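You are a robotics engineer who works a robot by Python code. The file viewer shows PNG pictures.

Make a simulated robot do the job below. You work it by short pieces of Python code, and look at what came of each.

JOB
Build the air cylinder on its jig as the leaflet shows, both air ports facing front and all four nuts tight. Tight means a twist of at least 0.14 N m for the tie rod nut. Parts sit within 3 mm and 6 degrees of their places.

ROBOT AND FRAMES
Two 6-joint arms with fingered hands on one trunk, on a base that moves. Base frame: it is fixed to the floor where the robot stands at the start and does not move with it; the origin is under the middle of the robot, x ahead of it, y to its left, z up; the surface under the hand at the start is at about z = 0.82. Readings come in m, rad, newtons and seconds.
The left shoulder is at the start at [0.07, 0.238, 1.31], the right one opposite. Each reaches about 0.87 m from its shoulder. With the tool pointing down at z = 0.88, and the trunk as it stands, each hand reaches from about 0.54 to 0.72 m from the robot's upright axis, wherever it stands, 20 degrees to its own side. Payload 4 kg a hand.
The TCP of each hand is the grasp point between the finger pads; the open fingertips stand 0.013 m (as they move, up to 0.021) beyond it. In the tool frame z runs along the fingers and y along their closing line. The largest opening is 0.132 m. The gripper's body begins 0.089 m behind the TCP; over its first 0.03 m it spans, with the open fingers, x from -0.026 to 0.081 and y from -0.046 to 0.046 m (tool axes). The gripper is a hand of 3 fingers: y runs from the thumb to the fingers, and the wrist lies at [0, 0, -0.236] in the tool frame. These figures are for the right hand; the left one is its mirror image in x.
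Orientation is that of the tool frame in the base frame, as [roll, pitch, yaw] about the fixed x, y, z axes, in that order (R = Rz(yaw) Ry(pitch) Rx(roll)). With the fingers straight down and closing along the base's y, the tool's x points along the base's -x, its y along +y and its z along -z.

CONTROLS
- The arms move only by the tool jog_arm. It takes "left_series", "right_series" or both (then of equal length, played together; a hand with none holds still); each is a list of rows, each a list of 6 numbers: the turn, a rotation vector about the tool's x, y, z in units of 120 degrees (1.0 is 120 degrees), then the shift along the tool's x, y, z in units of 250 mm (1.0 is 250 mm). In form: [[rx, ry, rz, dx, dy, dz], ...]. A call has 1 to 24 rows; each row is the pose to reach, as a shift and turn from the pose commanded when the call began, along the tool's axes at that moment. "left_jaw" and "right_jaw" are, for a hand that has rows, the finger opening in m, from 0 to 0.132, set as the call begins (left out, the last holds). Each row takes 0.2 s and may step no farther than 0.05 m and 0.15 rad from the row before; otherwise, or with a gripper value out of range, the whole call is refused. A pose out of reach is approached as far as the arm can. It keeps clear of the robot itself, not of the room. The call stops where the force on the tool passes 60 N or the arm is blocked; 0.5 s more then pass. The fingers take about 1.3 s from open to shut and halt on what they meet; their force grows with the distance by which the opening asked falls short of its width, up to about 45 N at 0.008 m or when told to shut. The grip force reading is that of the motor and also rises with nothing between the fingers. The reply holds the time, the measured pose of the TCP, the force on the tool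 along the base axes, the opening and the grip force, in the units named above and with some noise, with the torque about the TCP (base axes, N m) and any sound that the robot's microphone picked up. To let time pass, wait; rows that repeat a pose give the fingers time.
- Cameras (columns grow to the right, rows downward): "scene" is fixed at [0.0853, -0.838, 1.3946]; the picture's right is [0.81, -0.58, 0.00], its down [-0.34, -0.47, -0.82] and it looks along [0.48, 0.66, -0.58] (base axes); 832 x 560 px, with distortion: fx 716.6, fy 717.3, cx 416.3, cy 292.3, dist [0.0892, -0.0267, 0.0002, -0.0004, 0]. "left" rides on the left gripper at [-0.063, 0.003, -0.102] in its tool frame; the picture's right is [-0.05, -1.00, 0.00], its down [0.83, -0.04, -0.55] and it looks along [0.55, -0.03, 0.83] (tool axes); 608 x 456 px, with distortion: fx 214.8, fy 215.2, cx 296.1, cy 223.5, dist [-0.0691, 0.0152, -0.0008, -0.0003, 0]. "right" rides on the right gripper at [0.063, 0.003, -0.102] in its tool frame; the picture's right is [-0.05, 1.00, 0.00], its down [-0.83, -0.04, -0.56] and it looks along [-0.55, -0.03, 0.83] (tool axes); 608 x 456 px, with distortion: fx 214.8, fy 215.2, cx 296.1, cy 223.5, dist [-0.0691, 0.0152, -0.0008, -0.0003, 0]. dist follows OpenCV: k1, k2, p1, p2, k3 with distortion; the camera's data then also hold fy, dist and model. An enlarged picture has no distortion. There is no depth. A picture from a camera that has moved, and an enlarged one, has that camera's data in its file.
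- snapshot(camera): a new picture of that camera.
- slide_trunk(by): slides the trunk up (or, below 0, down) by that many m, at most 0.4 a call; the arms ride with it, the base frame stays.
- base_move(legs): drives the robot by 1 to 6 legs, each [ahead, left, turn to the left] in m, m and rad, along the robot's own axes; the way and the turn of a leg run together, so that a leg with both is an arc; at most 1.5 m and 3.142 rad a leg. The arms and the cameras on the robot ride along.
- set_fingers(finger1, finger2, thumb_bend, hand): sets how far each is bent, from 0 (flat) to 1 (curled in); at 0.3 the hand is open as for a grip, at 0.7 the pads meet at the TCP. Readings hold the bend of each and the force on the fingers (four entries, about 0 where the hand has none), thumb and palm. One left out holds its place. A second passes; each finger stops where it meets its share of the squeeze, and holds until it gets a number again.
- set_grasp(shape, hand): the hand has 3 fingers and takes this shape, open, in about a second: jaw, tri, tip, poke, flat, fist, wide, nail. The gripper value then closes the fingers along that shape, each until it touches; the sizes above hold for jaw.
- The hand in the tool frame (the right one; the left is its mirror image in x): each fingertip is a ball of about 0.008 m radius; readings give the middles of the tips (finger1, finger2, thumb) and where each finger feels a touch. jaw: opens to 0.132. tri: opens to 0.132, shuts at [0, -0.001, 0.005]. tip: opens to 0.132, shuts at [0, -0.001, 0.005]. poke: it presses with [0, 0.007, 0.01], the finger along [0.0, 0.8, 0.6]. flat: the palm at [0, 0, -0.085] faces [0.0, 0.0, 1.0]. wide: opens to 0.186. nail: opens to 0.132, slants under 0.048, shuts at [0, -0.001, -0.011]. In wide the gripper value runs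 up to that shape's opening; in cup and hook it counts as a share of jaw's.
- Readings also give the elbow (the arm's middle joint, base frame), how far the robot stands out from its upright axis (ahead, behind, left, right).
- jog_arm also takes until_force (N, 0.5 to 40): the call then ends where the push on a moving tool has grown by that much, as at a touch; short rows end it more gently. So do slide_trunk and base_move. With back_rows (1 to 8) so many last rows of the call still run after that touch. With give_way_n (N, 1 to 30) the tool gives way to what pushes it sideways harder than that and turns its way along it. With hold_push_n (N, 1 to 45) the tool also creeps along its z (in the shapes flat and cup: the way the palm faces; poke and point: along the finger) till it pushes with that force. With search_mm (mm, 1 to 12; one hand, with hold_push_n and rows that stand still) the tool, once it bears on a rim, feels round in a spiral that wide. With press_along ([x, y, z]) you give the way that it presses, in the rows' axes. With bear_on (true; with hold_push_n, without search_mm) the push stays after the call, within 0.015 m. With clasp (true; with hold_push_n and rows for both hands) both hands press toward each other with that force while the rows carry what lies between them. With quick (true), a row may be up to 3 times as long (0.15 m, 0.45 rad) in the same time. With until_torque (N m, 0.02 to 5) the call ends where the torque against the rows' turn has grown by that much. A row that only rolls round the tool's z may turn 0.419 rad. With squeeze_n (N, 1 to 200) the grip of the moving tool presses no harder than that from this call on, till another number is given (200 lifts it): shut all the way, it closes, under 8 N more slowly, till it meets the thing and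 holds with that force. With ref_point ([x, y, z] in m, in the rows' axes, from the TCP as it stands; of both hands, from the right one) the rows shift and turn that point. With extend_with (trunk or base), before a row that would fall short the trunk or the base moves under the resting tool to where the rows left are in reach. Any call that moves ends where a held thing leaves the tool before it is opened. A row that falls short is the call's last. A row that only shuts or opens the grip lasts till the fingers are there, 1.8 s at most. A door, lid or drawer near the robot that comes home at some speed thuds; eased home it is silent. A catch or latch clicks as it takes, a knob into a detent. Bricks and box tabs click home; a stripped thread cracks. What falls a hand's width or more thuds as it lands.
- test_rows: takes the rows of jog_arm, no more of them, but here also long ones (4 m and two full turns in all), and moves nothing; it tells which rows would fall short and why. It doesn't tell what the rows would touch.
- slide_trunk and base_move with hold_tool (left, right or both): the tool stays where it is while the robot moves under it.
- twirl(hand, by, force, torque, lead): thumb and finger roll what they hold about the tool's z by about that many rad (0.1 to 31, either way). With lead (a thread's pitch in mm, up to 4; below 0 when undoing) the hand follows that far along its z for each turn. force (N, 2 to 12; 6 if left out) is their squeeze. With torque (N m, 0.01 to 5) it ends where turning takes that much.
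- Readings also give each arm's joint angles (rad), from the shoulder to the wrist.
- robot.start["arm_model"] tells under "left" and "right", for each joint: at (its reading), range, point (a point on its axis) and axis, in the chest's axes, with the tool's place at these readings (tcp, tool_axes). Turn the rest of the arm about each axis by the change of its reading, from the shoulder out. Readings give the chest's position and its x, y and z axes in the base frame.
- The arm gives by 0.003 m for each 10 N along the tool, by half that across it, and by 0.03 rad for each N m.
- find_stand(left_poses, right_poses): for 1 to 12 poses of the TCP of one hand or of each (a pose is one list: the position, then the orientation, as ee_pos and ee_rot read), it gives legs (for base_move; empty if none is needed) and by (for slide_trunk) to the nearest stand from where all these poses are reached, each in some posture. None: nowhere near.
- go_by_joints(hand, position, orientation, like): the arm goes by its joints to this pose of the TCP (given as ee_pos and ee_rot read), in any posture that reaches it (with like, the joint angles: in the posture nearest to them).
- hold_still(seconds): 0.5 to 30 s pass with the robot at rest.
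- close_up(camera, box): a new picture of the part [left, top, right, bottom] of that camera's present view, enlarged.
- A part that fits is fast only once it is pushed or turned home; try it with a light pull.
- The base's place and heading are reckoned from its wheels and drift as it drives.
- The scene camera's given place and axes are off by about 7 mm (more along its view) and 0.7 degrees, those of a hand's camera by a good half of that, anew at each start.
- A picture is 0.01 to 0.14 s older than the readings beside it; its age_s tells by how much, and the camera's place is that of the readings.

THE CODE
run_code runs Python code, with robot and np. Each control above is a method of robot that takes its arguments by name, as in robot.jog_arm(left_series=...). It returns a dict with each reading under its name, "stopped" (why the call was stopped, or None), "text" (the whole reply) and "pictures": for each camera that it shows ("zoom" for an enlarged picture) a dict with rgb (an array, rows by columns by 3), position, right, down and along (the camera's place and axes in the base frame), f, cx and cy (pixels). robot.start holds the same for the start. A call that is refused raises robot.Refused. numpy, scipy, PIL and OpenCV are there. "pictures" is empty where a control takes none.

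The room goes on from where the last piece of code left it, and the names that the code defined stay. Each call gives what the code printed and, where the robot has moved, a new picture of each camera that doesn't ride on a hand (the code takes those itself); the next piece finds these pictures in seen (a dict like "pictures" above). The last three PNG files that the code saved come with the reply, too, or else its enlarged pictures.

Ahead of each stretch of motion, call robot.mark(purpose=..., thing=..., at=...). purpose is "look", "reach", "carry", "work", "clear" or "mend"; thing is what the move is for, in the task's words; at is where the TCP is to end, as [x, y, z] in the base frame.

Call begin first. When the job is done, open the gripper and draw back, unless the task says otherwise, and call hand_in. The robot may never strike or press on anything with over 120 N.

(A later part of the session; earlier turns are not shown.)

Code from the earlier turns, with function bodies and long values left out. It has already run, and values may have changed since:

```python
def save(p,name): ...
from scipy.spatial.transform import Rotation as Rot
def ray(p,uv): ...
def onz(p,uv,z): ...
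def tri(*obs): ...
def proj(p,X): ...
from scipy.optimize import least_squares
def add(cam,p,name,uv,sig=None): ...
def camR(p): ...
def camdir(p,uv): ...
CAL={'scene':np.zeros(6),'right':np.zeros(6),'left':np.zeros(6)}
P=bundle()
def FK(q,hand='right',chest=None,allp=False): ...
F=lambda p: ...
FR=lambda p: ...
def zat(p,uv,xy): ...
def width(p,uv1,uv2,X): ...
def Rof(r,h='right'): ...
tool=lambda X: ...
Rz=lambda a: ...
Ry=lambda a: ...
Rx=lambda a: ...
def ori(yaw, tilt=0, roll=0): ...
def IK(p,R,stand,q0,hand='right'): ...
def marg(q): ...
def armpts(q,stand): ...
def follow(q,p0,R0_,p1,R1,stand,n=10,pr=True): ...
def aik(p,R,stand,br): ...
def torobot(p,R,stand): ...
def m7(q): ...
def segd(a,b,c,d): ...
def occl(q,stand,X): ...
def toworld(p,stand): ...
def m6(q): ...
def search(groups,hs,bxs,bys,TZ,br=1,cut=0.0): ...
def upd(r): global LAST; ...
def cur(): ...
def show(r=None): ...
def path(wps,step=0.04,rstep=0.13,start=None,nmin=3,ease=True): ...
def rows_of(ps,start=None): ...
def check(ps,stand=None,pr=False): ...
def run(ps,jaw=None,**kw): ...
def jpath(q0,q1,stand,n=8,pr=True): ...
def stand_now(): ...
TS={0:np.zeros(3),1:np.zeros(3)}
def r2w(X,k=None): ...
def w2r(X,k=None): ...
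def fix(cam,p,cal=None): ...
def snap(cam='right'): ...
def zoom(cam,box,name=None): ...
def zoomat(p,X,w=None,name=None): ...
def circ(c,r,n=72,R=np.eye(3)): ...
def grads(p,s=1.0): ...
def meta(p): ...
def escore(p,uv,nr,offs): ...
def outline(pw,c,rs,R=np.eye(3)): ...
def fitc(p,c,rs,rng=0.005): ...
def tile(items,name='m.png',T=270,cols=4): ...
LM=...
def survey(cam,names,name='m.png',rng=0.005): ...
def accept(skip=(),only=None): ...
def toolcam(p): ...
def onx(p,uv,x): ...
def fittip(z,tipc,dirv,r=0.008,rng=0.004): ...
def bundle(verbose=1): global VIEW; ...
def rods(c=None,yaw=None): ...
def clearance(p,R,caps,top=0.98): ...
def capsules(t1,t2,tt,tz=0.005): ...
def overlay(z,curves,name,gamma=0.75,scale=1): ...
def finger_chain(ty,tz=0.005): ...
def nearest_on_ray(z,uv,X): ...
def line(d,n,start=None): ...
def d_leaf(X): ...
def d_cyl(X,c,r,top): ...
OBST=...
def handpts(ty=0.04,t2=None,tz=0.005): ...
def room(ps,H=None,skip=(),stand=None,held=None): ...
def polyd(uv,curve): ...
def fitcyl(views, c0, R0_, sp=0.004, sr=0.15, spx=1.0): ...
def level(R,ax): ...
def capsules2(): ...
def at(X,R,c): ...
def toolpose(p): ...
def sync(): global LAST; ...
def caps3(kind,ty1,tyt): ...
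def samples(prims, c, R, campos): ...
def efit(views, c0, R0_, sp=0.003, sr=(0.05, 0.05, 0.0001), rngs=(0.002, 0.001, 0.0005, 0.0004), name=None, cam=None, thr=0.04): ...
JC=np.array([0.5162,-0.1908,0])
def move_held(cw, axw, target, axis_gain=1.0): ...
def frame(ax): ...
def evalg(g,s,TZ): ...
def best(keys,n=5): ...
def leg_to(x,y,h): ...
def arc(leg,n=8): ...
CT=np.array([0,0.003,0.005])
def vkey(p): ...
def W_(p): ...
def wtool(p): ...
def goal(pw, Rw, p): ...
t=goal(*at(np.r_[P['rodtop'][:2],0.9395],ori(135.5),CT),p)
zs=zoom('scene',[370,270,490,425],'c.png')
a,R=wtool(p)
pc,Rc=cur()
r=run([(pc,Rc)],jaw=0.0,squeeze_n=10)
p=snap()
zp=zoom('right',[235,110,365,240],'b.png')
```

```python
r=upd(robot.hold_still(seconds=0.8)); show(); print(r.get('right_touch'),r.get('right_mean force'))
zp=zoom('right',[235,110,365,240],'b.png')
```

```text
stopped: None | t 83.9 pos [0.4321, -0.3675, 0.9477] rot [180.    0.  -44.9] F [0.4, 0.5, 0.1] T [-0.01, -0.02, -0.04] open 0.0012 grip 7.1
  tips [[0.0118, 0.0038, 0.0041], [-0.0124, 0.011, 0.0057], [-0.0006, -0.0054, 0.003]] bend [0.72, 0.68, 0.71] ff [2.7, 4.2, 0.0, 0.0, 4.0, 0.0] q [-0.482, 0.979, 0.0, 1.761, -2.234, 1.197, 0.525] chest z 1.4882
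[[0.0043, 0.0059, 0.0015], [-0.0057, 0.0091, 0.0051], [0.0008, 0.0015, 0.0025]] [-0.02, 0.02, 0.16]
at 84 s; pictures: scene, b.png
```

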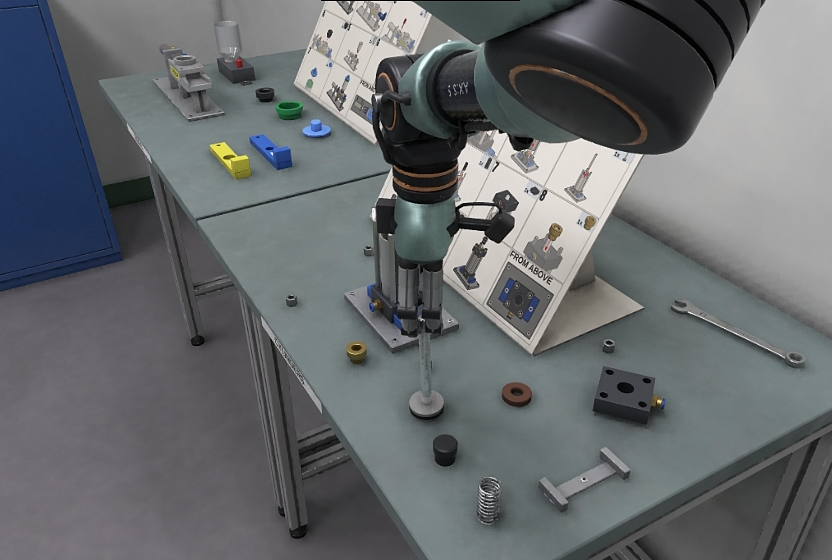

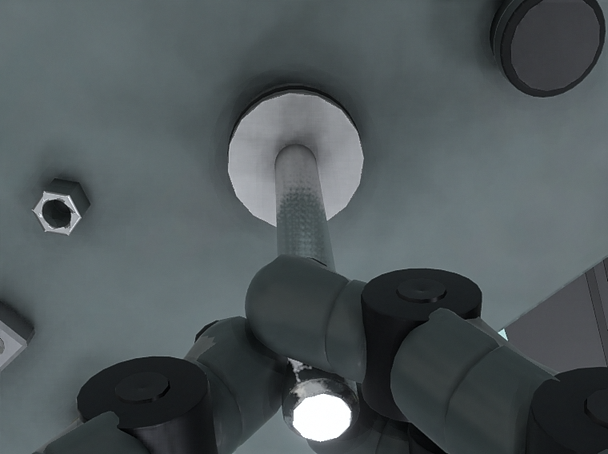

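```python
robot.mark(purpose="mend",thing="piston with rod",at=[0.432,-0.3675,0.948])
pc,Rc=cur(); r=run([(pc,Rc)]*2,jaw=0.012); show(); z=zoom('right',[235,110,365,240],'a.png')
r=run([(pc,Rc)]*4,jaw=0.001,squeeze_n=7); show(); print(r.get('right_touch'))
zp=zoom('right',[235,110,365,240],'b.png')
```

```text
stopped: None | t 84.9 pos [0.4321, -0.3675, 0.948] rot [180.    0.  -44.9] F [-0.1, 0.6, 0.3] T [-0.02, 0.0, 0.02] open 0.0121 grip 0.1
  tips [[0.0118, 0.0162, 0.0059], [-0.0121, 0.0143, 0.0057], [0.0004, -0.0161, 0.0041]] bend [0.65, 0.66, 0.67] ff [0.1, 0.0, 0.0, 0.0, 0.1, 0.0] q [-0.482, 0.979, 0.0, 1.761, -2.234, 1.197, 0.525] chest z 1.4882
stopped: None | t 86.2 pos [0.4331, -0.3672, 0.9476] rot [180.    0.  -44.9] F [0.9, 0.3, 0.4] T [-0.01, -0.01, -0.01] open 0.0 grip 5.0
  tips [[0.0116, 0.0091, 0.0059], [-0.0122, 0.0077, 0.0052], [0.0002, -0.0084, 0.0036]] bend [0.69, 0.7, 0.7] ff [4.9, 2.8, 0.0, 0.0, 4.9, 0.0] q [-0.48, 0.977, 0.0, 1.758, -2.234, 1.197, 0.522] chest z 1.4882
[[0.006, 0.0076, 0.006], [-0.0046, 0.0058, 0.0049], [-0.0002, -0.0007, 0.0045]]
at 86 s; pictures: scene, a.png, b.png
```

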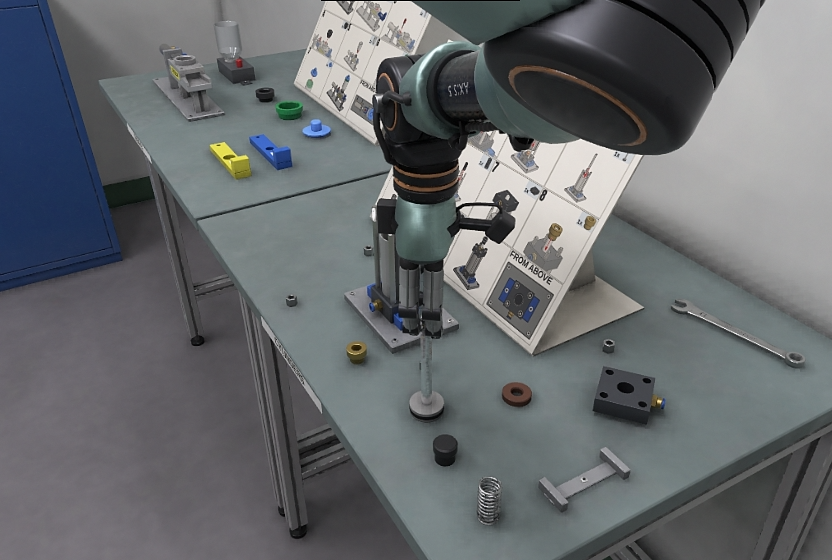

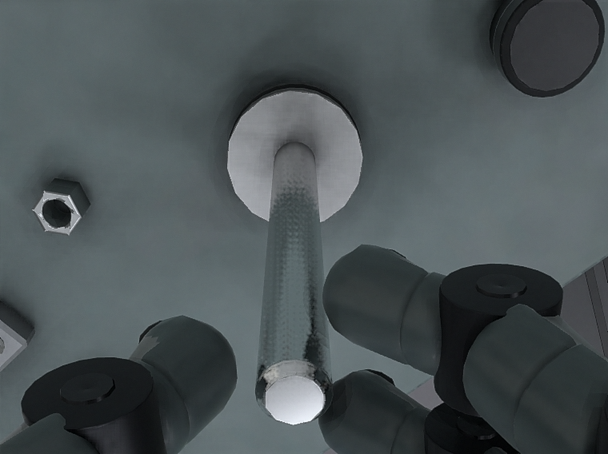

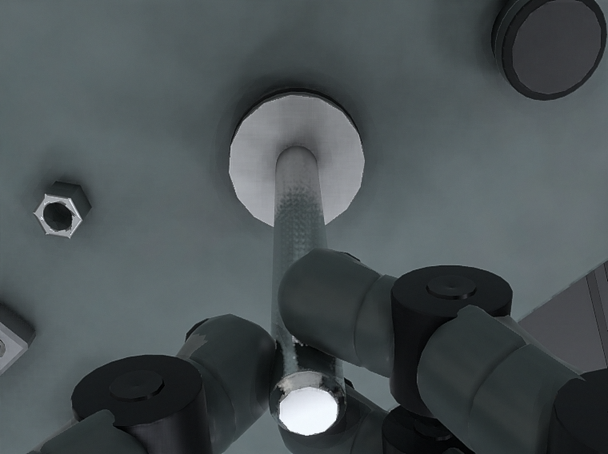

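```python
robot.mark(purpose="carry",thing="piston with rod",at=[0.512,-0.2,1.0])
r=run(line([0,0,0.015],3)); show(); print(r.get('right_touch'))
zp=zoom('right',[235,110,365,240],'b.png')
del OBST['piston']
Jr=w2r(JC); CT=np.array([0,0.005,0.005]); RP=cur()[1]
held=np.array([[0,.005,.005+h,.007] for h in (0.03,.06,.09)]+[[x,.005+y,.118,.008] for x,y in((.012,0),(-.012,0),(0,.012),(0,-.012))])
wp=[at([.445,-.34,1.0],RP,CT),at([.465,-.295,1.07],RP,CT),at([.485,-.255,1.108],RP,CT),at([Jr[0],Jr[1],1.113],RP,CT)]
ps=path(wp,step=0.025); print(len(ps),check(ps),[aik(*x,stand_now(),1) is not None and aik(*x,stand_now(),1)[1].round(2) for x in ps],room(ps,handpts(0.01),held=held))
```

```text
stopped: None | t 87.3 pos [0.4326, -0.3694, 0.9608] rot [180.    0.  -44.9] F [0.2, -0.6, -1.2] T [-0.02, 0.02, 0.01] open 0.0 grip 6.8
  tips [[0.0116, 0.0091, 0.0059], [-0.0114, 0.0062, 0.0057], [-0.0004, -0.0069, 0.0047]] bend [0.69, 0.71, 0.7] ff [5.8, 3.1, 0.0, 0.1, 5.6, 0.0] q [-0.518, 1.054, 0.0, 1.803, -2.185, 1.175, 0.574] chest z 1.4882
[[0.0065, 0.0065, 0.0063], [-0.0052, 0.0053, 0.0036], [0.0005, 0.0001, 0.0045]]
13 [0.68, 0.71, 0.7, 0.65, 0.6, 0.54, 0.45, 0.36, 0.26, 0.19, 0.14, 0.12, 0.11] [np.float64(1.05), np.float64(1.07), np.float64(1.09), np.float64(1.1), np.float64(1.12), np.float64(1.11), np.float64(1.08), np.float64(1.03), np.float64(0.97), np.float64(0.88), np.float64(0.79), np.float64(0.74), np.float64(0.71)] {'table': (0.023, 0), 'knob': (0.047, 0), 'jig': (0.008, 9)}
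at 87 s; pictures: scene, b.png
```

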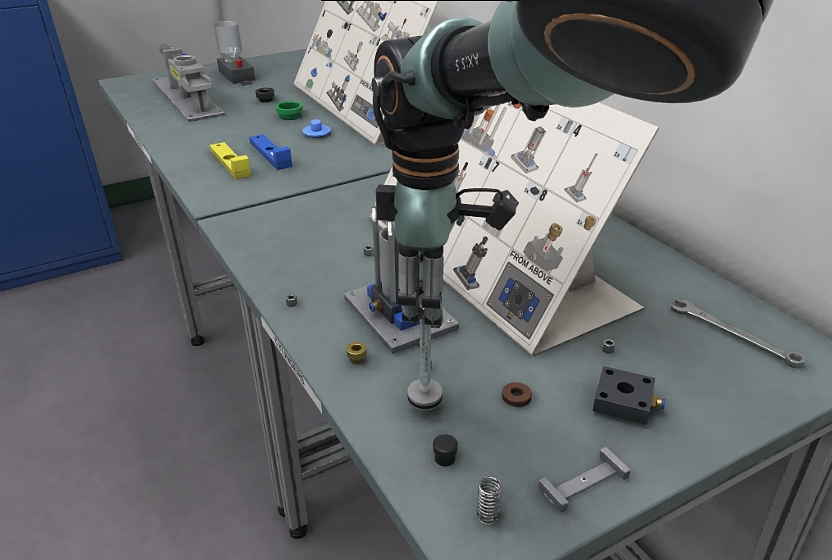

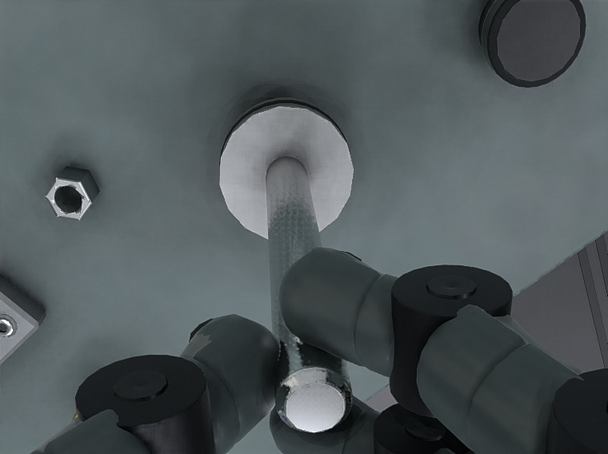

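```python
r=upd(robot.hold_still(seconds=1.5)); show(); print(r.get('right_touch'),r.get('right_mean force'))
p=snap(); zp=zoom('right',[235,110,365,240],'a.png'); zs=zoom('scene',[370,270,490,425])
a,R=wtool(p); PIS=[('circ',.0195,0.0135,'near'),('circ',.0195,0.0135,'far'),('side',.0059,0.03,0.085)]
c,Rp=efit([(zp,PIS),(zs,PIS)],a+R@[0.001,0.003,0.127],np.eye(3),sr=(.05,.05,1e-4),rngs=(0.004,0.002,0.001,0.0005),name='b.png'); print(c,Rp[:,2],R.T@(c-a))
```

```text
stopped: None | t 88.8 pos [0.432, -0.3684, 0.9601] rot [180.    0.  -44.9] F [-0.2, -0.4, -1.7] T [0.02, -0.03, -0.01] open 0.0 grip 6.5
  tips [[0.0116, 0.0091, 0.0059], [-0.0116, 0.005, 0.0046], [-0.0004, -0.0069, 0.0047]] bend [0.69, 0.71, 0.7] ff [6.0, 3.4, 0.0, 0.0, 5.8, 0.1] q [-0.517, 1.052, 0.0, 1.801, -2.187, 1.176, 0.572] chest z 1.4882
[[0.0055, 0.0067, 0.006], [-0.0052, 0.0062, 0.0027], [-0.0002, 0.0003, 0.0049]] [-0.27, -0.16, -1.62]
efit n 105 inl 0.87 d mm [-2.49  6.35 -3.73] rot deg [4.06 0.65 0.  ]
[ 0.4331 -0.3534  0.83  ] [ 0.0114 -0.0708  0.9974] [-0.0052  0.0002  0.1307]
at 89 s; pictures: scene, a.png, b.png
```

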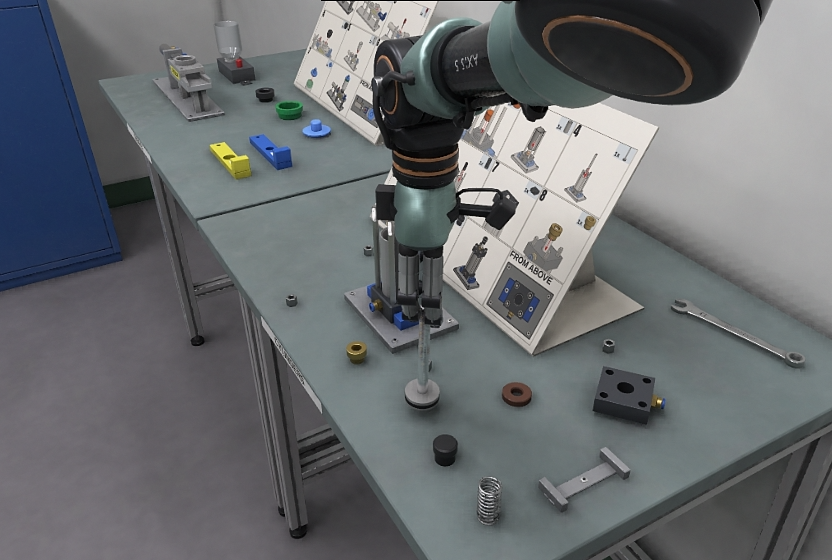

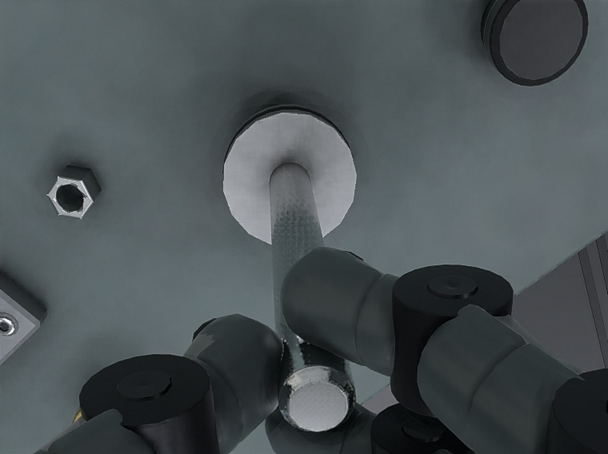

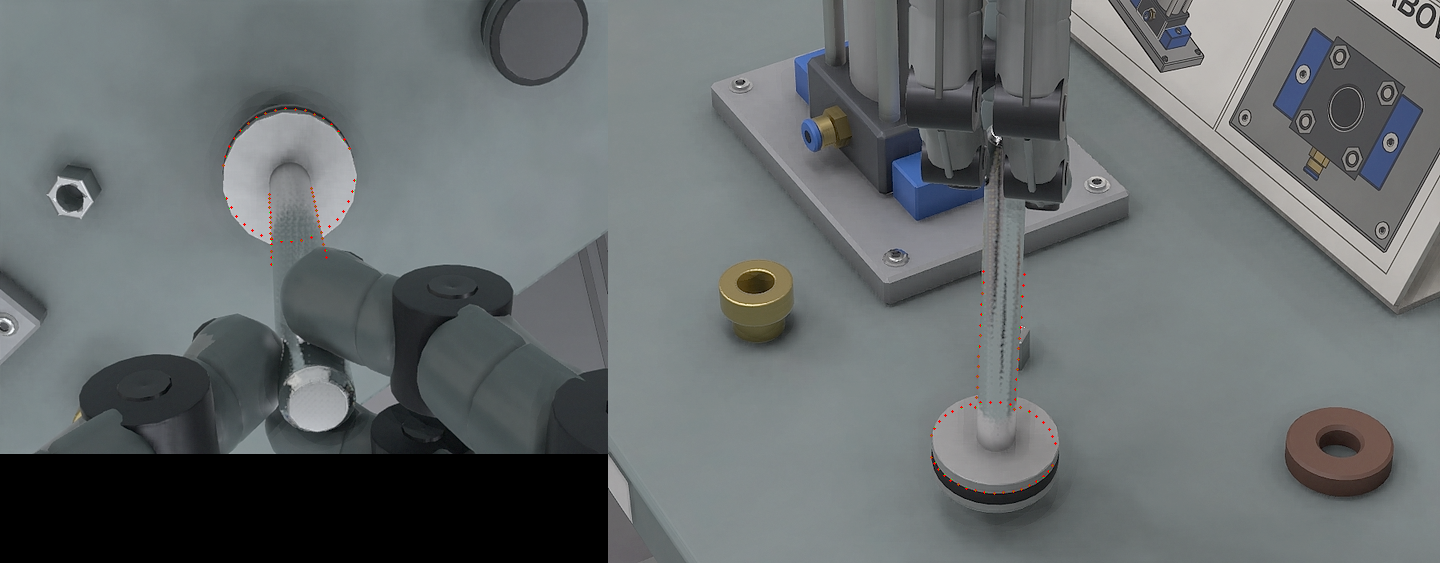

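```python
cH=R.T@(c-a); axH=R.T@Rp[:,2]; pc,Rc=cur(); RL=level(Rc,axH); print(RL[:,2])
cH=cH-[0,0,0.002]
wp=[at([.445,-.335,.885],Rc,cH),at([.465,-.295,.95],RL,cH),at([.485,-.255,.99],RL,cH),at([Jr[0],Jr[1],0.996],RL,cH)]
ps=path(wp,step=0.025); print(len(ps),check(ps),room(ps,handpts(0.01),held=held))
if min(check(ps))>0.04:
    r=run(ps,squeeze_n=5.5); show(); print(r.get('right_touch'))
    p=snap(); save(p,'c.png'); zp=zoom('right',[235,110,365,240],'a.png'); zs=zoom('scene',[340,130,460,270],'b.png')
```

```text
[ 0.0102 -0.0694 -0.9975]
13 [0.67, 0.69, 0.68, 0.65, 0.53, 0.4, 0.29, 0.2, 0.12, 0.07, 0.04, 0.03, 0.03] {'table': (0.024, 0), 'knob': (0.047, 0), 'jig': (0.016, 9)}
at 89 s; pictures: none, as the robot has not moved
```

```python
wp=[at([.445,-.335,.885],Rc,cH),at([.465,-.295,.95],Rc,cH),at([.485,-.255,.99],Rc,cH),at([Jr[0],Jr[1],0.995],Rc,cH)]
ps=path(wp,step=0.025); print(len(ps),check(ps),room(ps,handpts(0.01),held=held))
r=run(ps,squeeze_n=5.5); show(); print(r.get('right_touch'))
p=snap(); save(p,'c.png'); zp=zoom('right',[235,110,365,240],'a.png'); zs=zoom('scene',[340,130,460,270],'b.png')
```

```text
13 [0.67, 0.7, 0.68, 0.67, 0.66, 0.59, 0.5, 0.4, 0.29, 0.21, 0.14, 0.12, 0.11] {'table': (0.024, 0), 'knob': (0.047, 0), 'jig': (0.015, 9)}
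stopped: None | t 91.8 pos [0.517, -0.2052, 1.1251] rot [179.9   0.  -44.9] F [-0.1, 0.1, -0.9] T [-0.02, -0.01, -0.02] open 0.0 grip 5.7
  tips [[0.0116, 0.0091, 0.0059], [-0.0116, 0.005, 0.0046], [-0.0004, -0.0069, 0.0047]] bend [0.69, 0.72, 0.7] ff [5.6, 3.4, 0.1, 0.0, 4.5, 0.0] q [0.356, 0.764, 0.0, 1.532, -2.386, 1.897, 0.328] chest z 1.4877
[[0.0054, 0.0073, 0.0059], [-0.005, 0.0067, 0.0044], [0.0, -0.0003, 0.0037]]
at 92 s; pictures: scene, c.png, a.png, b.png
```

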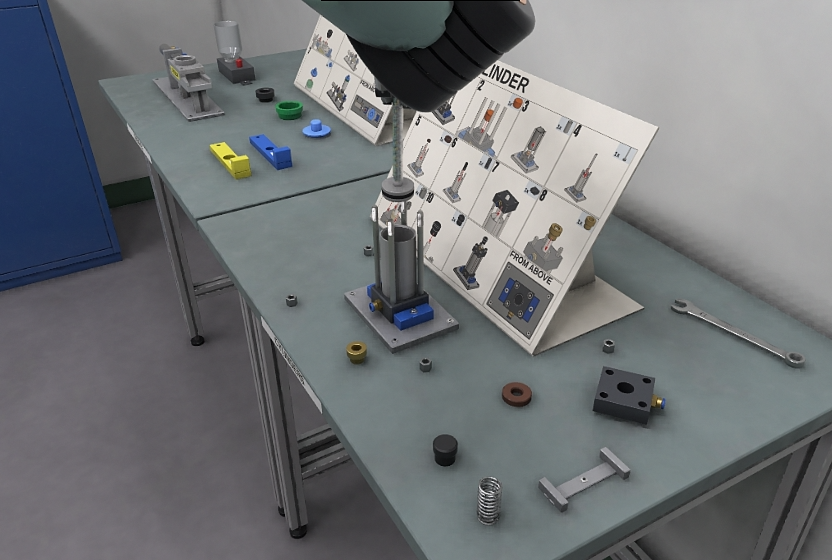

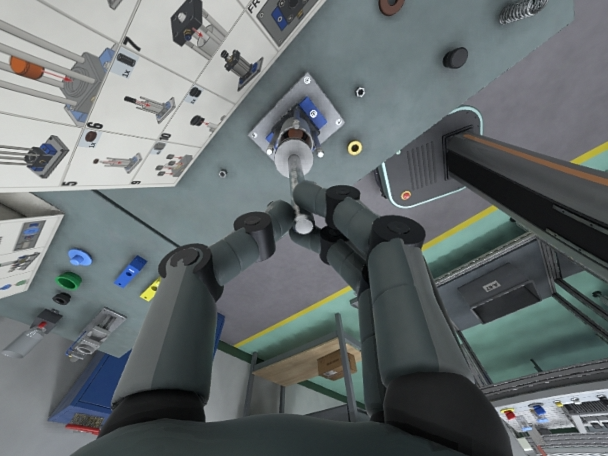

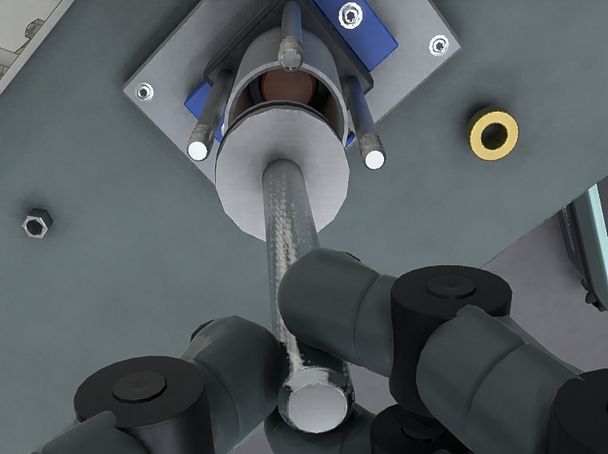

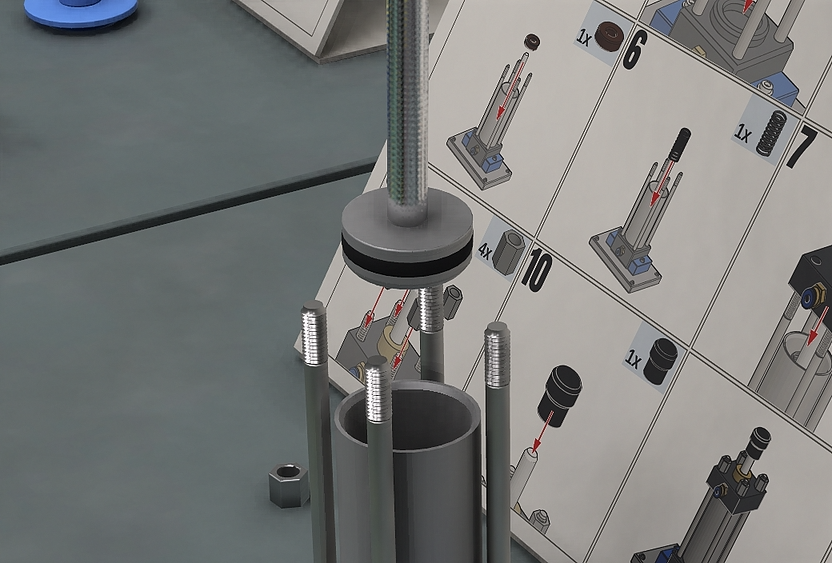

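```python
def solve_view(obs):
    z=obs[0][1]; k=vkey(z); 
    def res(v):
        VIEW[k]=v; out=[]
        for n,z,c in obs:
            o,d=ray(W_(z),c); w=P[n]-o; out.append((w-d*(w@d))/(0.00025+0.0005*np.linalg.norm(w)))
        return np.r_[np.concatenate(out),v/np.array([.0015]*3+[.0008]*3)]
    s=least_squares(res,VIEW.get(k,np.zeros(6)),x_scale=0.001,loss='cauchy',f_scale=1.5); VIEW[k]=s.x
    return {n:round(float(e),1) for (n,_,_),e in zip(obs,np.linalg.norm(s.fun[:-6].reshape(-1,3),axis=1))}
def locate(names,fine=(),name=None,rng=0.0025,keep=False):
    p=snap(); VIEW.pop(vkey(p),None); obs=[]; items=[]
    for grp,rg in ((names,rng),(fine,0.0007)):
        for n in grp:
            ext=np.ptp(outline(W_(p),P[n],LM[n])[0],axis=0).max(); z=zoomat(p,P[n],max(p['rgb'].shape[1]/6,ext*2.2))
            if z is None: continue
            z['position']=p['position']
            c,uv,o=fitc(z,P[n],LM[n],rg); obs.append((n,z,c)); items.append((z,c,uv,'%s %.1f %.1f'%(n,o[0]*1e3,o[1]*1e3)))
        if obs: e=solve_view(obs)
    print('view',np.round(VIEW[vkey(p)]*1e3,1),e)
    if name: tile(items,name,T=200,cols=5)
    if keep:
        for n,z,c in obs:
            if e[n]<2.5: add('right',z,n,c)
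    return p
def hz(p,box,name=None):
    z=zoom('right',box,name); z['position']=p['position']; return z
p=locate(['screw_fr','screw_br','bush','nutB','nutD','screw_blue'],['FR','BR','BL'],'a.png',keep=True)
zp=hz(p,[245,115,347,192]); a,R=wtool(p)
PIS=[('circ',.0195,0.0135,'near'),('circ',.0195,0.0135,'far'),('side',.0059,0.025,0.075)]
PISS=PIS+[('side',.0195,0.002,0.012)]
c,Rp=efit([(zp,PIS),(zs,PISS)],a+R@cH+[0.0005,0.001,0],frame(R@axH),sr=(.05,.05,1e-4),rngs=(0.0015,0.001,0.0005),name='b.png'); print(c,Rp[:,2],R.T@(c-a))
BT=[('circ',.0225,0,'near'),('circ',.0225,0,'far')]
cbt,_=efit([(zp,[('circ',.0225,0,'near')]),(zs,BT+[('side',.0225,-.03,-.003)])],np.r_[JC[:2],.9446],np.eye(3),sr=1e-4,rngs=(0.001,0.0005),name='c.png'); print(cbt,c-cbt)
```

```text
view [-0.1 -0.5 -0.1  1.1  0.8  0.2] {'screw_fr': 0.3, 'screw_br': 0.5, 'bush': 0.3, 'nutB': 0.7, 'nutD': 0.1, 'screw_blue': 0.8, 'FR': 0.8, 'BR': 1.1, 'BL': 0.6}
efit n 148 inl 0.81 d mm [ 1.53 -0.11 -0.  ] rot deg [-0.14 -1.31 -0.  ]
[ 0.5183 -0.1896  0.9948] [-0.0112 -0.0674  0.9977] [-0.0044 -0.0019  0.1287]
efit n 66 inl 0.85 d mm [-0.03 -0.24  1.03] rot deg [ 0. -0.  0.]
[ 0.5162 -0.191   0.9456] [0.0021 0.0015 0.0491]
at 92 s; pictures: a.png, b.png, c.png
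```

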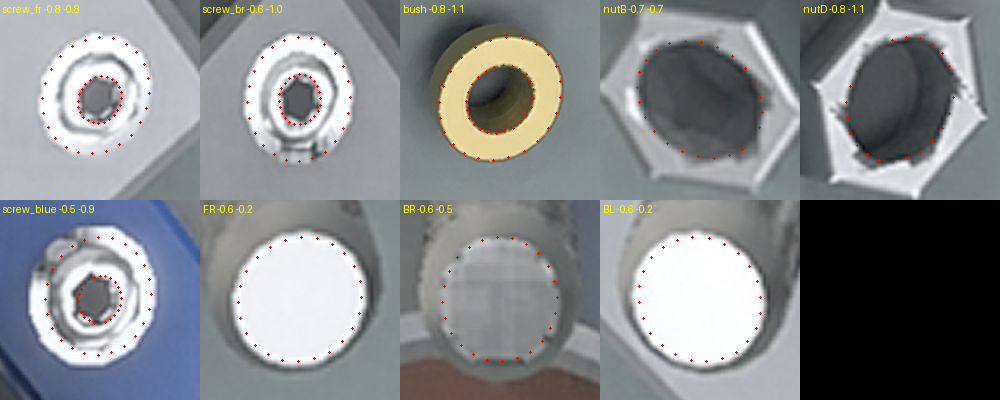

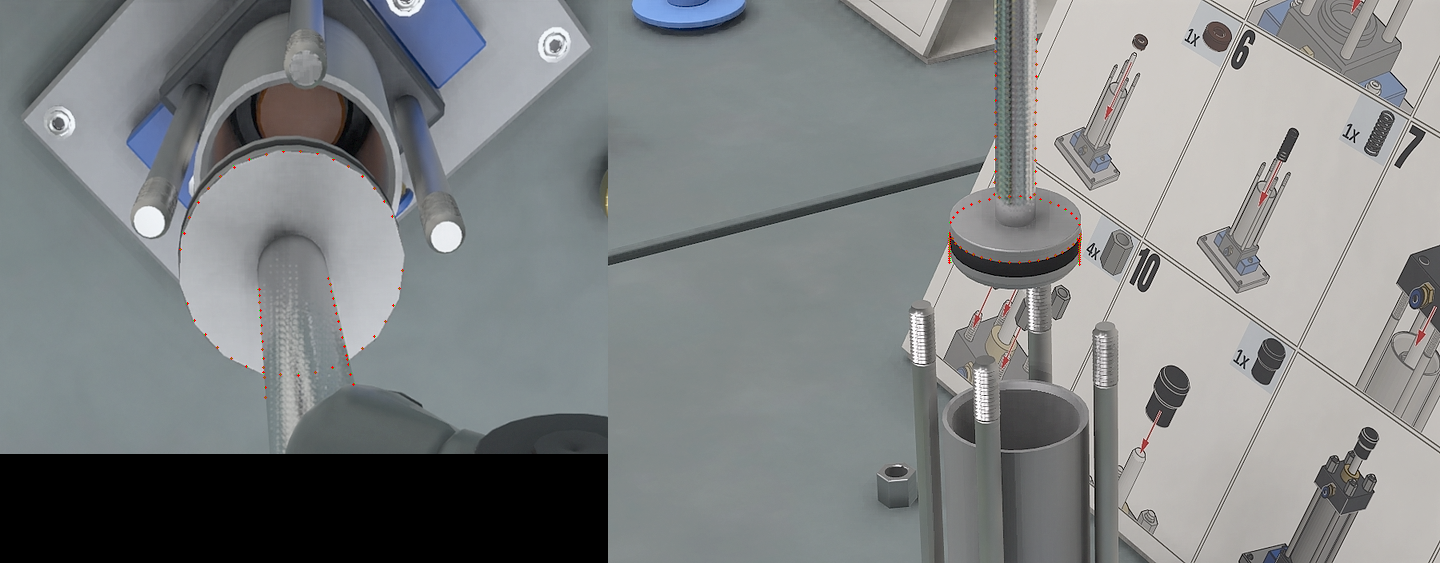

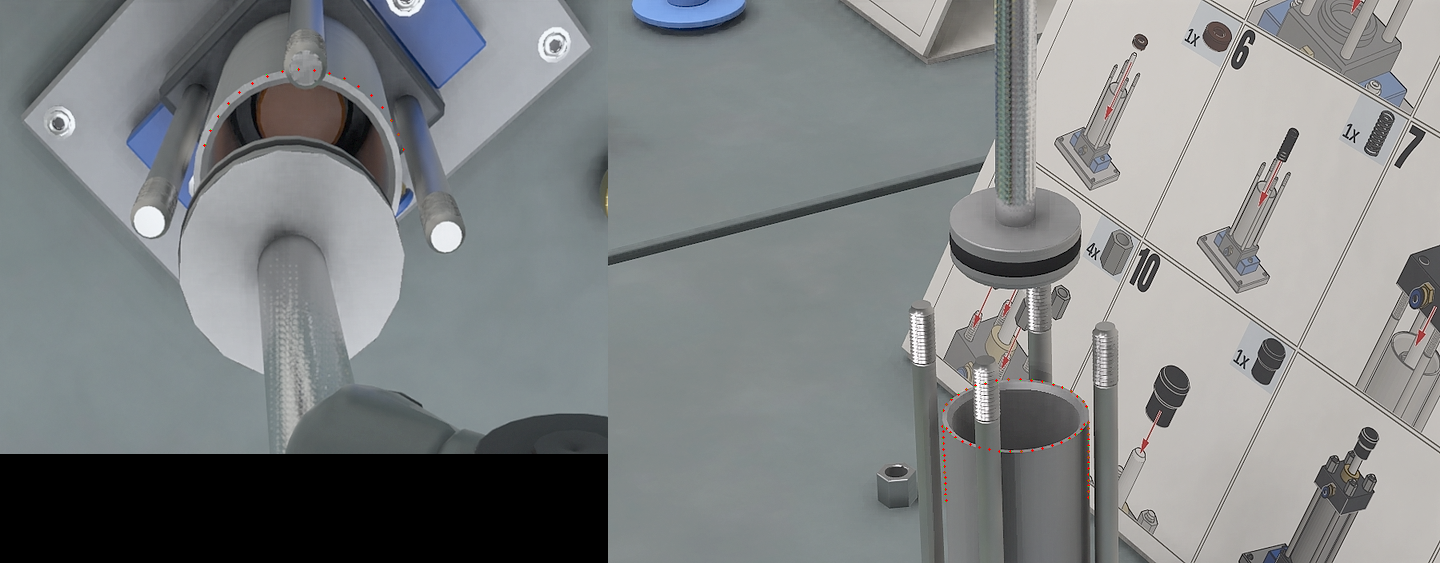

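```python
PISS=[('circ',.0195,0.0135,'far'),('circ',.0196,0.0098,'near'),('circ',.0196,0.0045,'near'),('side',.0059,0.035,0.075),('side',.0195,0.002,0.012)]
c,Rp=efit([(zp,PIS),(zs,PISS)],c+[0.0006,-0.0006,0.003],Rp,sr=(.05,.05,1e-4),rngs=(0.0015,0.001,0.0005),name='b.png'); print(c,Rp[:,2],R.T@(c-a),c-cbt)
```

```text
efit n 156 inl 0.84 d mm [-0.54  0.2   0.98] rot deg [-0.03 -0.14 -0.  ]
[ 0.5183 -0.19    0.9988] [-0.0137 -0.0668  0.9977] [-0.0041 -0.0016  0.1248] [0.0022 0.0011 0.0531]
at 92 s; pictures: b.png
```

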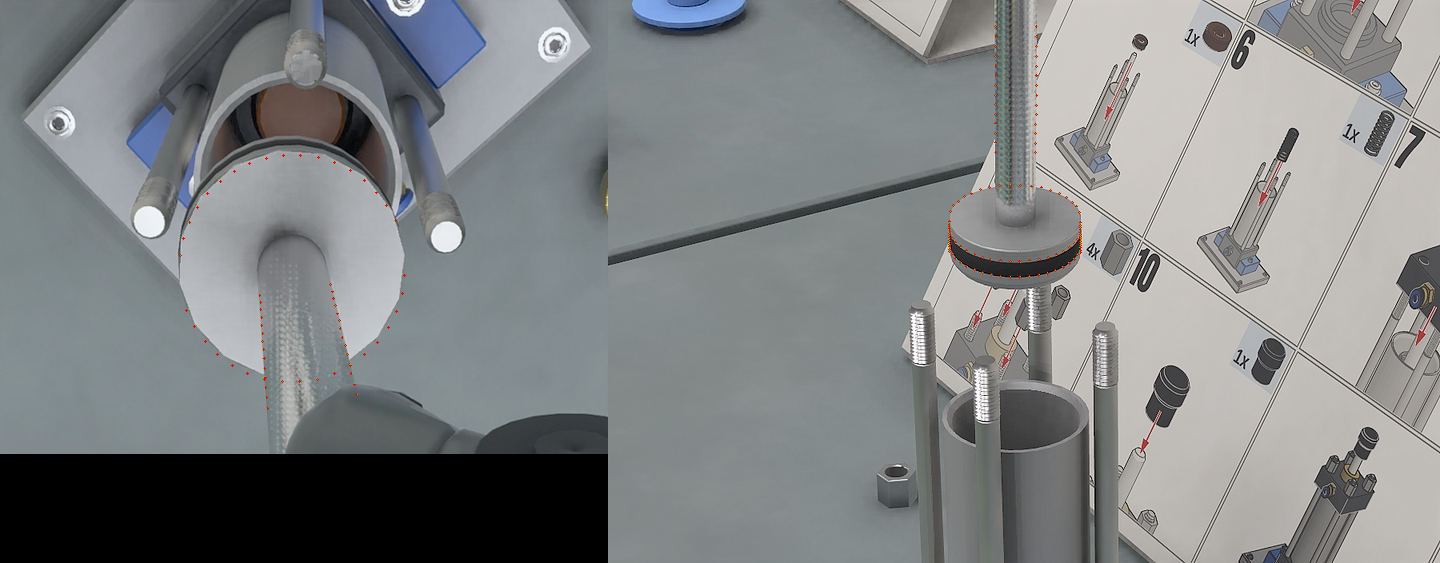

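```python
cH=R.T@(c-a); axH=R.T@Rp[:,2]
t1=move_held(c,Rp[:,2],np.r_[cbt[:2],0.984],0.3); t2=move_held(c,Rp[:,2],np.r_[cbt[:2],0.951],0.95)
ps=path([t1,t2],step=0.008); print(len(ps),check(ps))
r=run(ps,until_force=3); show()
def measure_piston(name='b.png'):
    p=locate(['screw_fr','screw_br','bush','nutB','nutD','screw_blue'],['FR','BR','BL','FL']); a,R=wtool(p); c0=a+R@cH
    zp=hz(p,[240,115,352,199]); zs=zoomat(S0_,c0+[0,0,.03],120)
    c,Rp=efit([(zp,PIS),(zs,PISS)],c0,frame(R@axH),sr=(.03,.03,1e-4),rngs=(0.0015,0.001,0.0005),name=name); print(c,Rp[:,2],R.T@(c-a),c-cbt); return p,a,R,c,Rp
S0_=snap('scene')
p,a,R,c,Rp=measure_piston()
```

```text
9 [0.11, 0.11, 0.11, 0.11, 0.12, 0.12, 0.13, 0.13, 0.14]
stopped: None | t 94.4 pos [0.5163, -0.1985, 1.0758] rot [177.   -2.1 -45.1] F [0.0, -0.4, -1.7] T [0.0, 0.0, 0.02] open 0.0 grip 5.4
  tips [[0.0116, 0.0091, 0.0059], [-0.0116, 0.005, 0.0046], [-0.0004, -0.0069, 0.0047]] bend [0.69, 0.72, 0.7] ff [5.5, 3.5, 0.0, 0.1, 4.4, 0.0] q [0.394, 0.641, 0.0, 1.384, -2.559, 1.871, 0.239] chest z 1.4877
view [ 0.7 -0.9 -0.5 -0.4  0.1 -0.2] {'screw_fr': 0.6, 'screw_br': 1.0, 'bush': 0.0, 'nutB': 0.5, 'nutD': 0.3, 'screw_blue': 0.7, 'FR': 0.6, 'BR': 0.2, 'BL': 0.4, 'FL': 2.6}
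efit n 157 inl 0.71 d mm [0.88 1.94 0.01] rot deg [ 1.53 -1.1  -0.  ]
[ 0.5177 -0.1889  0.951 ] [-0.0225 -0.0322  0.9992] [-0.0048 -0.0036  0.1246] [0.0015 0.0022 0.0053]
at 94 s; pictures: scene, b.png
```

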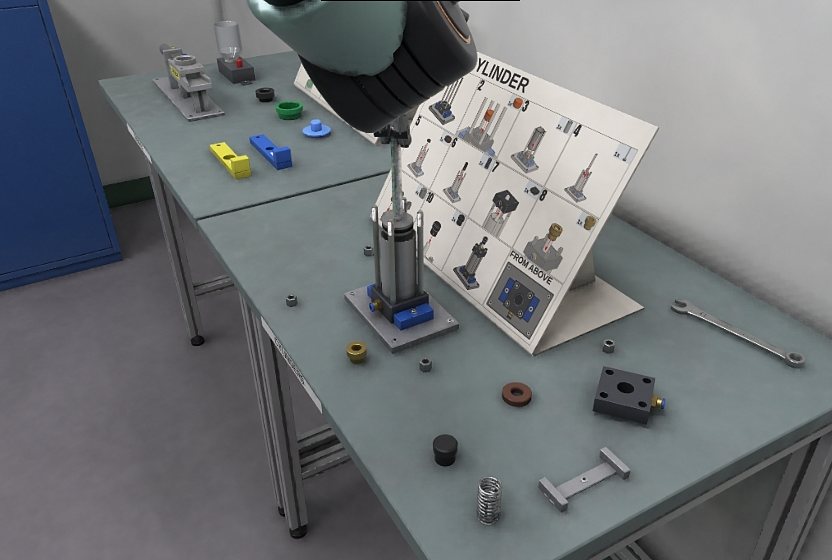

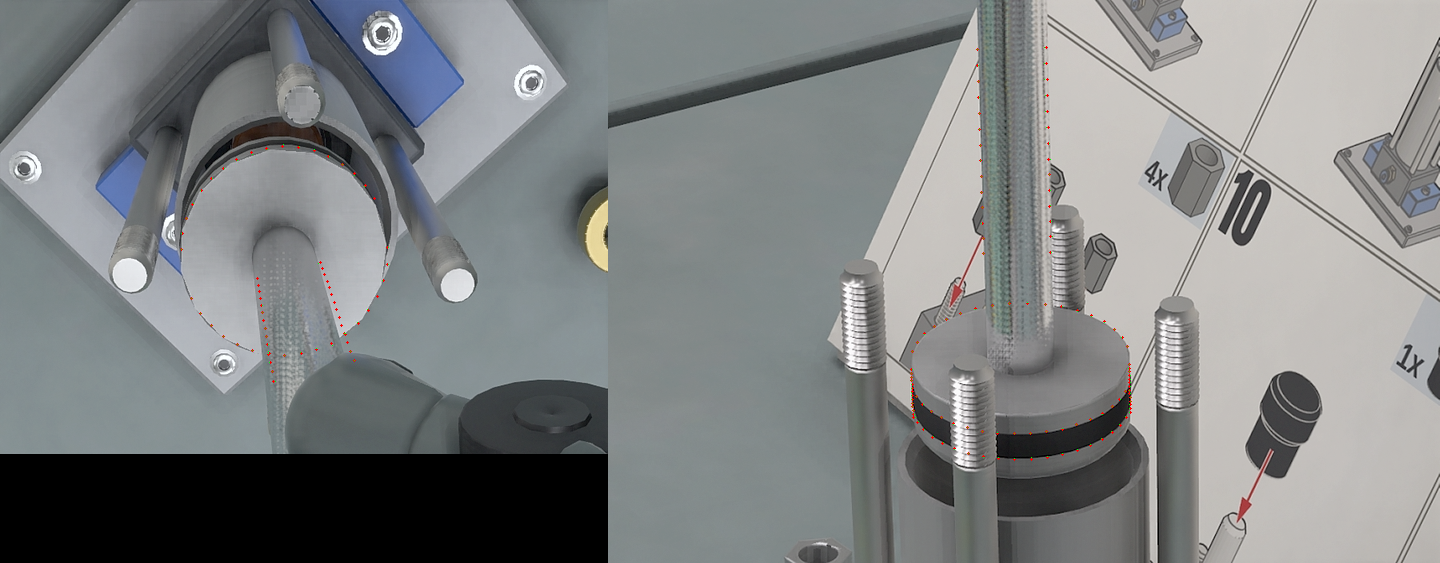

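```python
zt=hz(p,[250,170,352,247]); top0=a+R@[0.0003,0.0065,-0.0085]
cc,uv,o=fitc(zt,top0,LM['rodtop'],0.003); o_,d_=ray(W_(zt),cc)
s=least_squares(lambda t:np.linalg.norm(o_+d_*t[0]-c)-0.1345,[0.11]).x[0]; top=o_+d_*s; axw=(top-c)/np.linalg.norm(top-c); print(R.T@(top-a),axw,o)
tile([(zt,cc,uv,'top')],'a.png')
cH=R.T@(c-a); axH=R.T@axw
t=move_held(c,axw,np.r_[cbt[:2],0.948],0.9); ps=path([t],nmin=3,ease=False); print(check(ps))
r=run(ps,until_force=3); show()
PIS=[('circ',.0195,0.0135,'near'),('circ',.0195,0.0135,'far')]
p,a,R,c,Rp=measure_piston()
```

```text
[ 0.0006  0.0063 -0.0094] [-0.0114 -0.0202  0.9997] [-0.0002  0.0002]
[0.14, 0.13, 0.13]
stopped: None | t 95.4 pos [0.5159, -0.1981, 1.0738] rot [175.7  -2.4 -44.9] F [0.6, -0.5, -2.0] T [0.03, 0.01, 0.02] open 0.0 grip 5.3
  tips [[0.0116, 0.0091, 0.0059], [-0.0116, 0.005, 0.0046], [-0.0004, -0.0069, 0.0047]] bend [0.69, 0.72, 0.71] ff [5.5, 3.5, 0.1, 0.0, 4.5, 0.0] q [0.415, 0.623, 0.0, 1.353, -2.587, 1.887, 0.222] chest z 1.4877
view [-0.7 -1.4 -0.3  1.   0.9  1.7] {'screw_fr': 0.6, 'screw_br': 1.1, 'bush': 0.4, 'nutB': 0.9, 'nutD': 0.2, 'screw_blue': 0.6, 'FR': 0.5, 'BR': 0.3, 'BL': 0.4, 'FL': 1.1}
efit n 141 inl 0.81 d mm [-1.04  1.13 -0.27] rot deg [0.6 0.3 0. ]
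[ 0.5145 -0.1899  0.948 ] [ 0.0051 -0.0084  1.    ] [-0.0063 -0.0037  0.1248] [-0.0017  0.0011  0.0024]
at 95 s; pictures: scene, a.png, b.png
```

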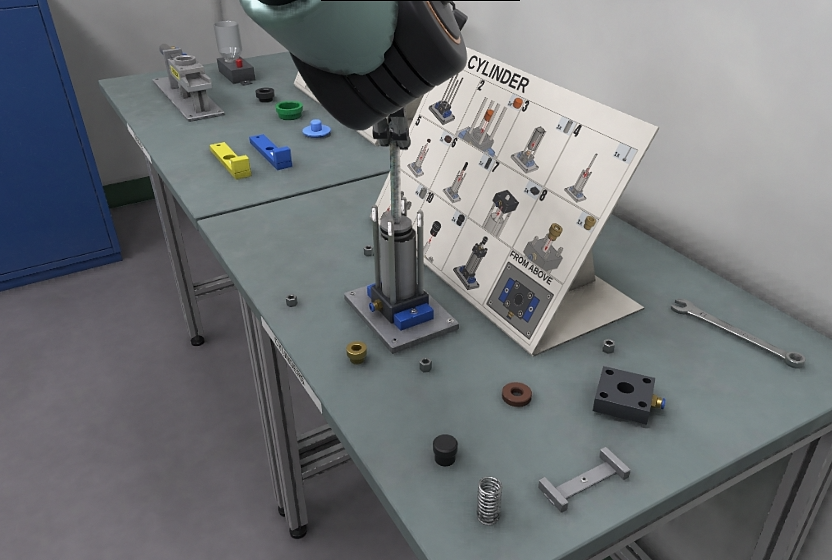

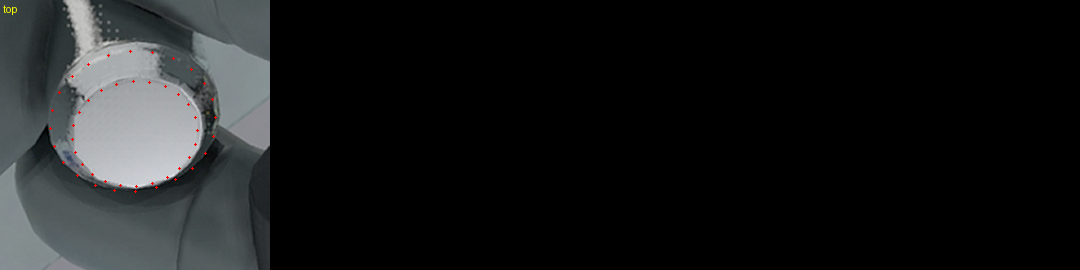

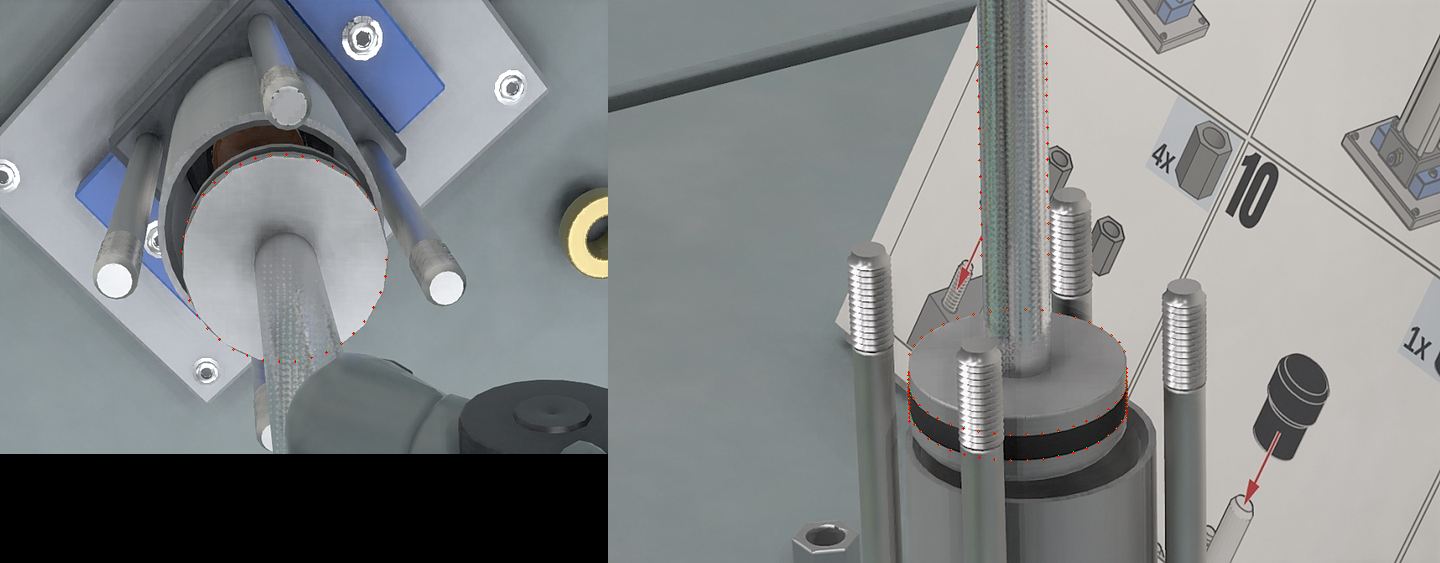

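```python
ps=line([0.002,-0.0014,-0.001],2); ps+=line([0,0,-0.016],6,ps[-1])
r=run(ps,until_force=3); show()
p=snap(); zp=hz(p,[240,115,352,199],'a.png'); zs=zoomat(S0_,cbt+[0,0,.03],120,'b.png'); a,R=wtool(p); print(a+R@cH-cbt)
```

```text
stopped: None | t 97.3 pos [0.5174, -0.1984, 1.0572] rot [175.6  -2.5 -45. ] F [1.5, 0.3, -1.2] T [0.0, -0.02, 0.0] open 0.0 grip 5.2
  tips [[0.0116, 0.0091, 0.0059], [-0.0116, 0.005, 0.0046], [-0.0004, -0.0069, 0.0047]] bend [0.69, 0.72, 0.71] ff [5.5, 3.5, 0.1, 0.1, 4.5, 0.0] q [0.405, 0.611, 0.0, 1.319, -2.601, 1.847, 0.208] chest z 1.4877
[ 0.0003 -0.0014 -0.0132]
at 97 s; pictures: scene, a.png, b.png
```

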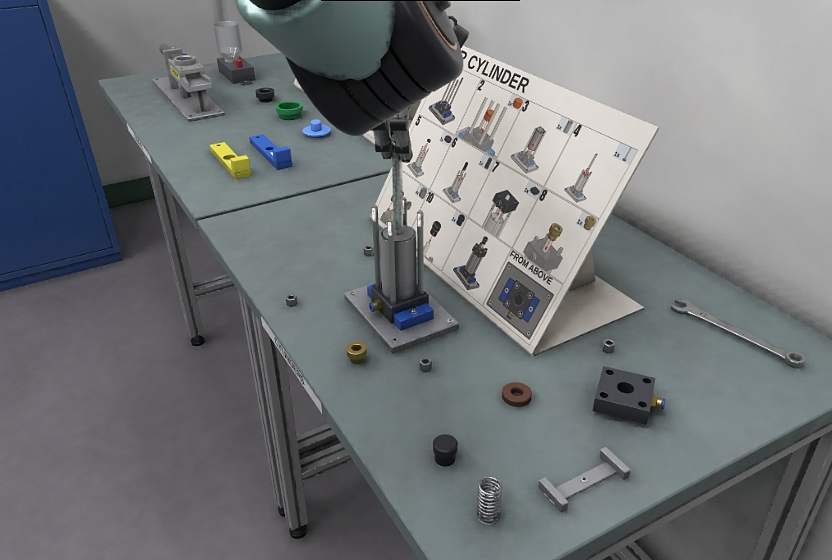

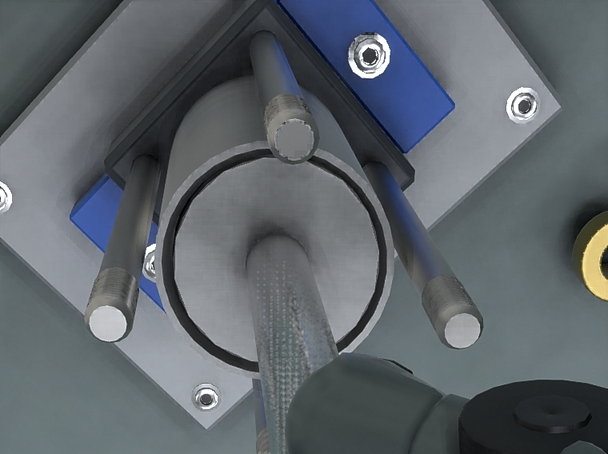

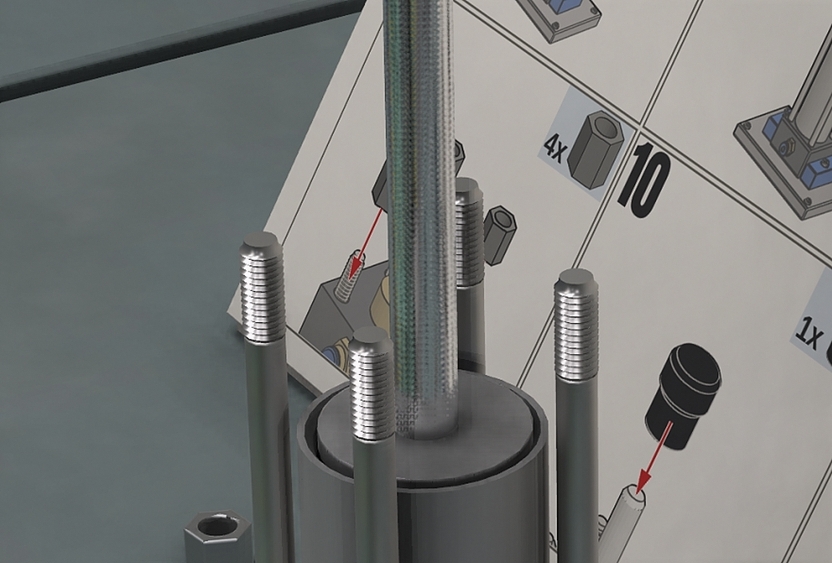

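```python
ps=line([0,0,-0.052],9); ps+=line([0,0,-0.012],6,ps[-1])
r=run(ps,until_force=3); show(); print(r.get('right_touch'))
p=snap(); zp=hz(p,[220,130,370,242],'a.png'); zs=zoomat(S0_,cbt+[0,0,.03],120,'b.png'); a,R=wtool(p); print(a+R@cH)
```

```text
stopped: stopped in row 15 (right hand): the force on the tool changed by as much as was asked; the commanded pose now lies on the row's line, as far along as the tool got | t 101.2 pos [0.5191, -0.1975, 0.9973] rot [175.6  -2.5 -45. ] F [0.1, -0.8, -0.1] T [-0.01, 0.0, 0.03] open 0.0 grip 5.5
  tips [[0.0116, 0.0091, 0.0059], [-0.0116, 0.005, 0.0046], [0.0002, -0.0074, 0.0028]] bend [0.69, 0.72, 0.71] ff [6.0, 3.8, 0.0, 0.0, 4.9, 0.1] q [0.4, 0.546, 0.0, 1.162, -2.674, 1.693, 0.148] chest z 1.4877
[[0.006, 0.0066, 0.0044], [-0.0049, 0.006, 0.0027], [0.0004, 0.0, 0.0035]]
[ 0.5197 -0.1926  0.8727]
at 101 s; pictures: scene, a.png, b.png
```

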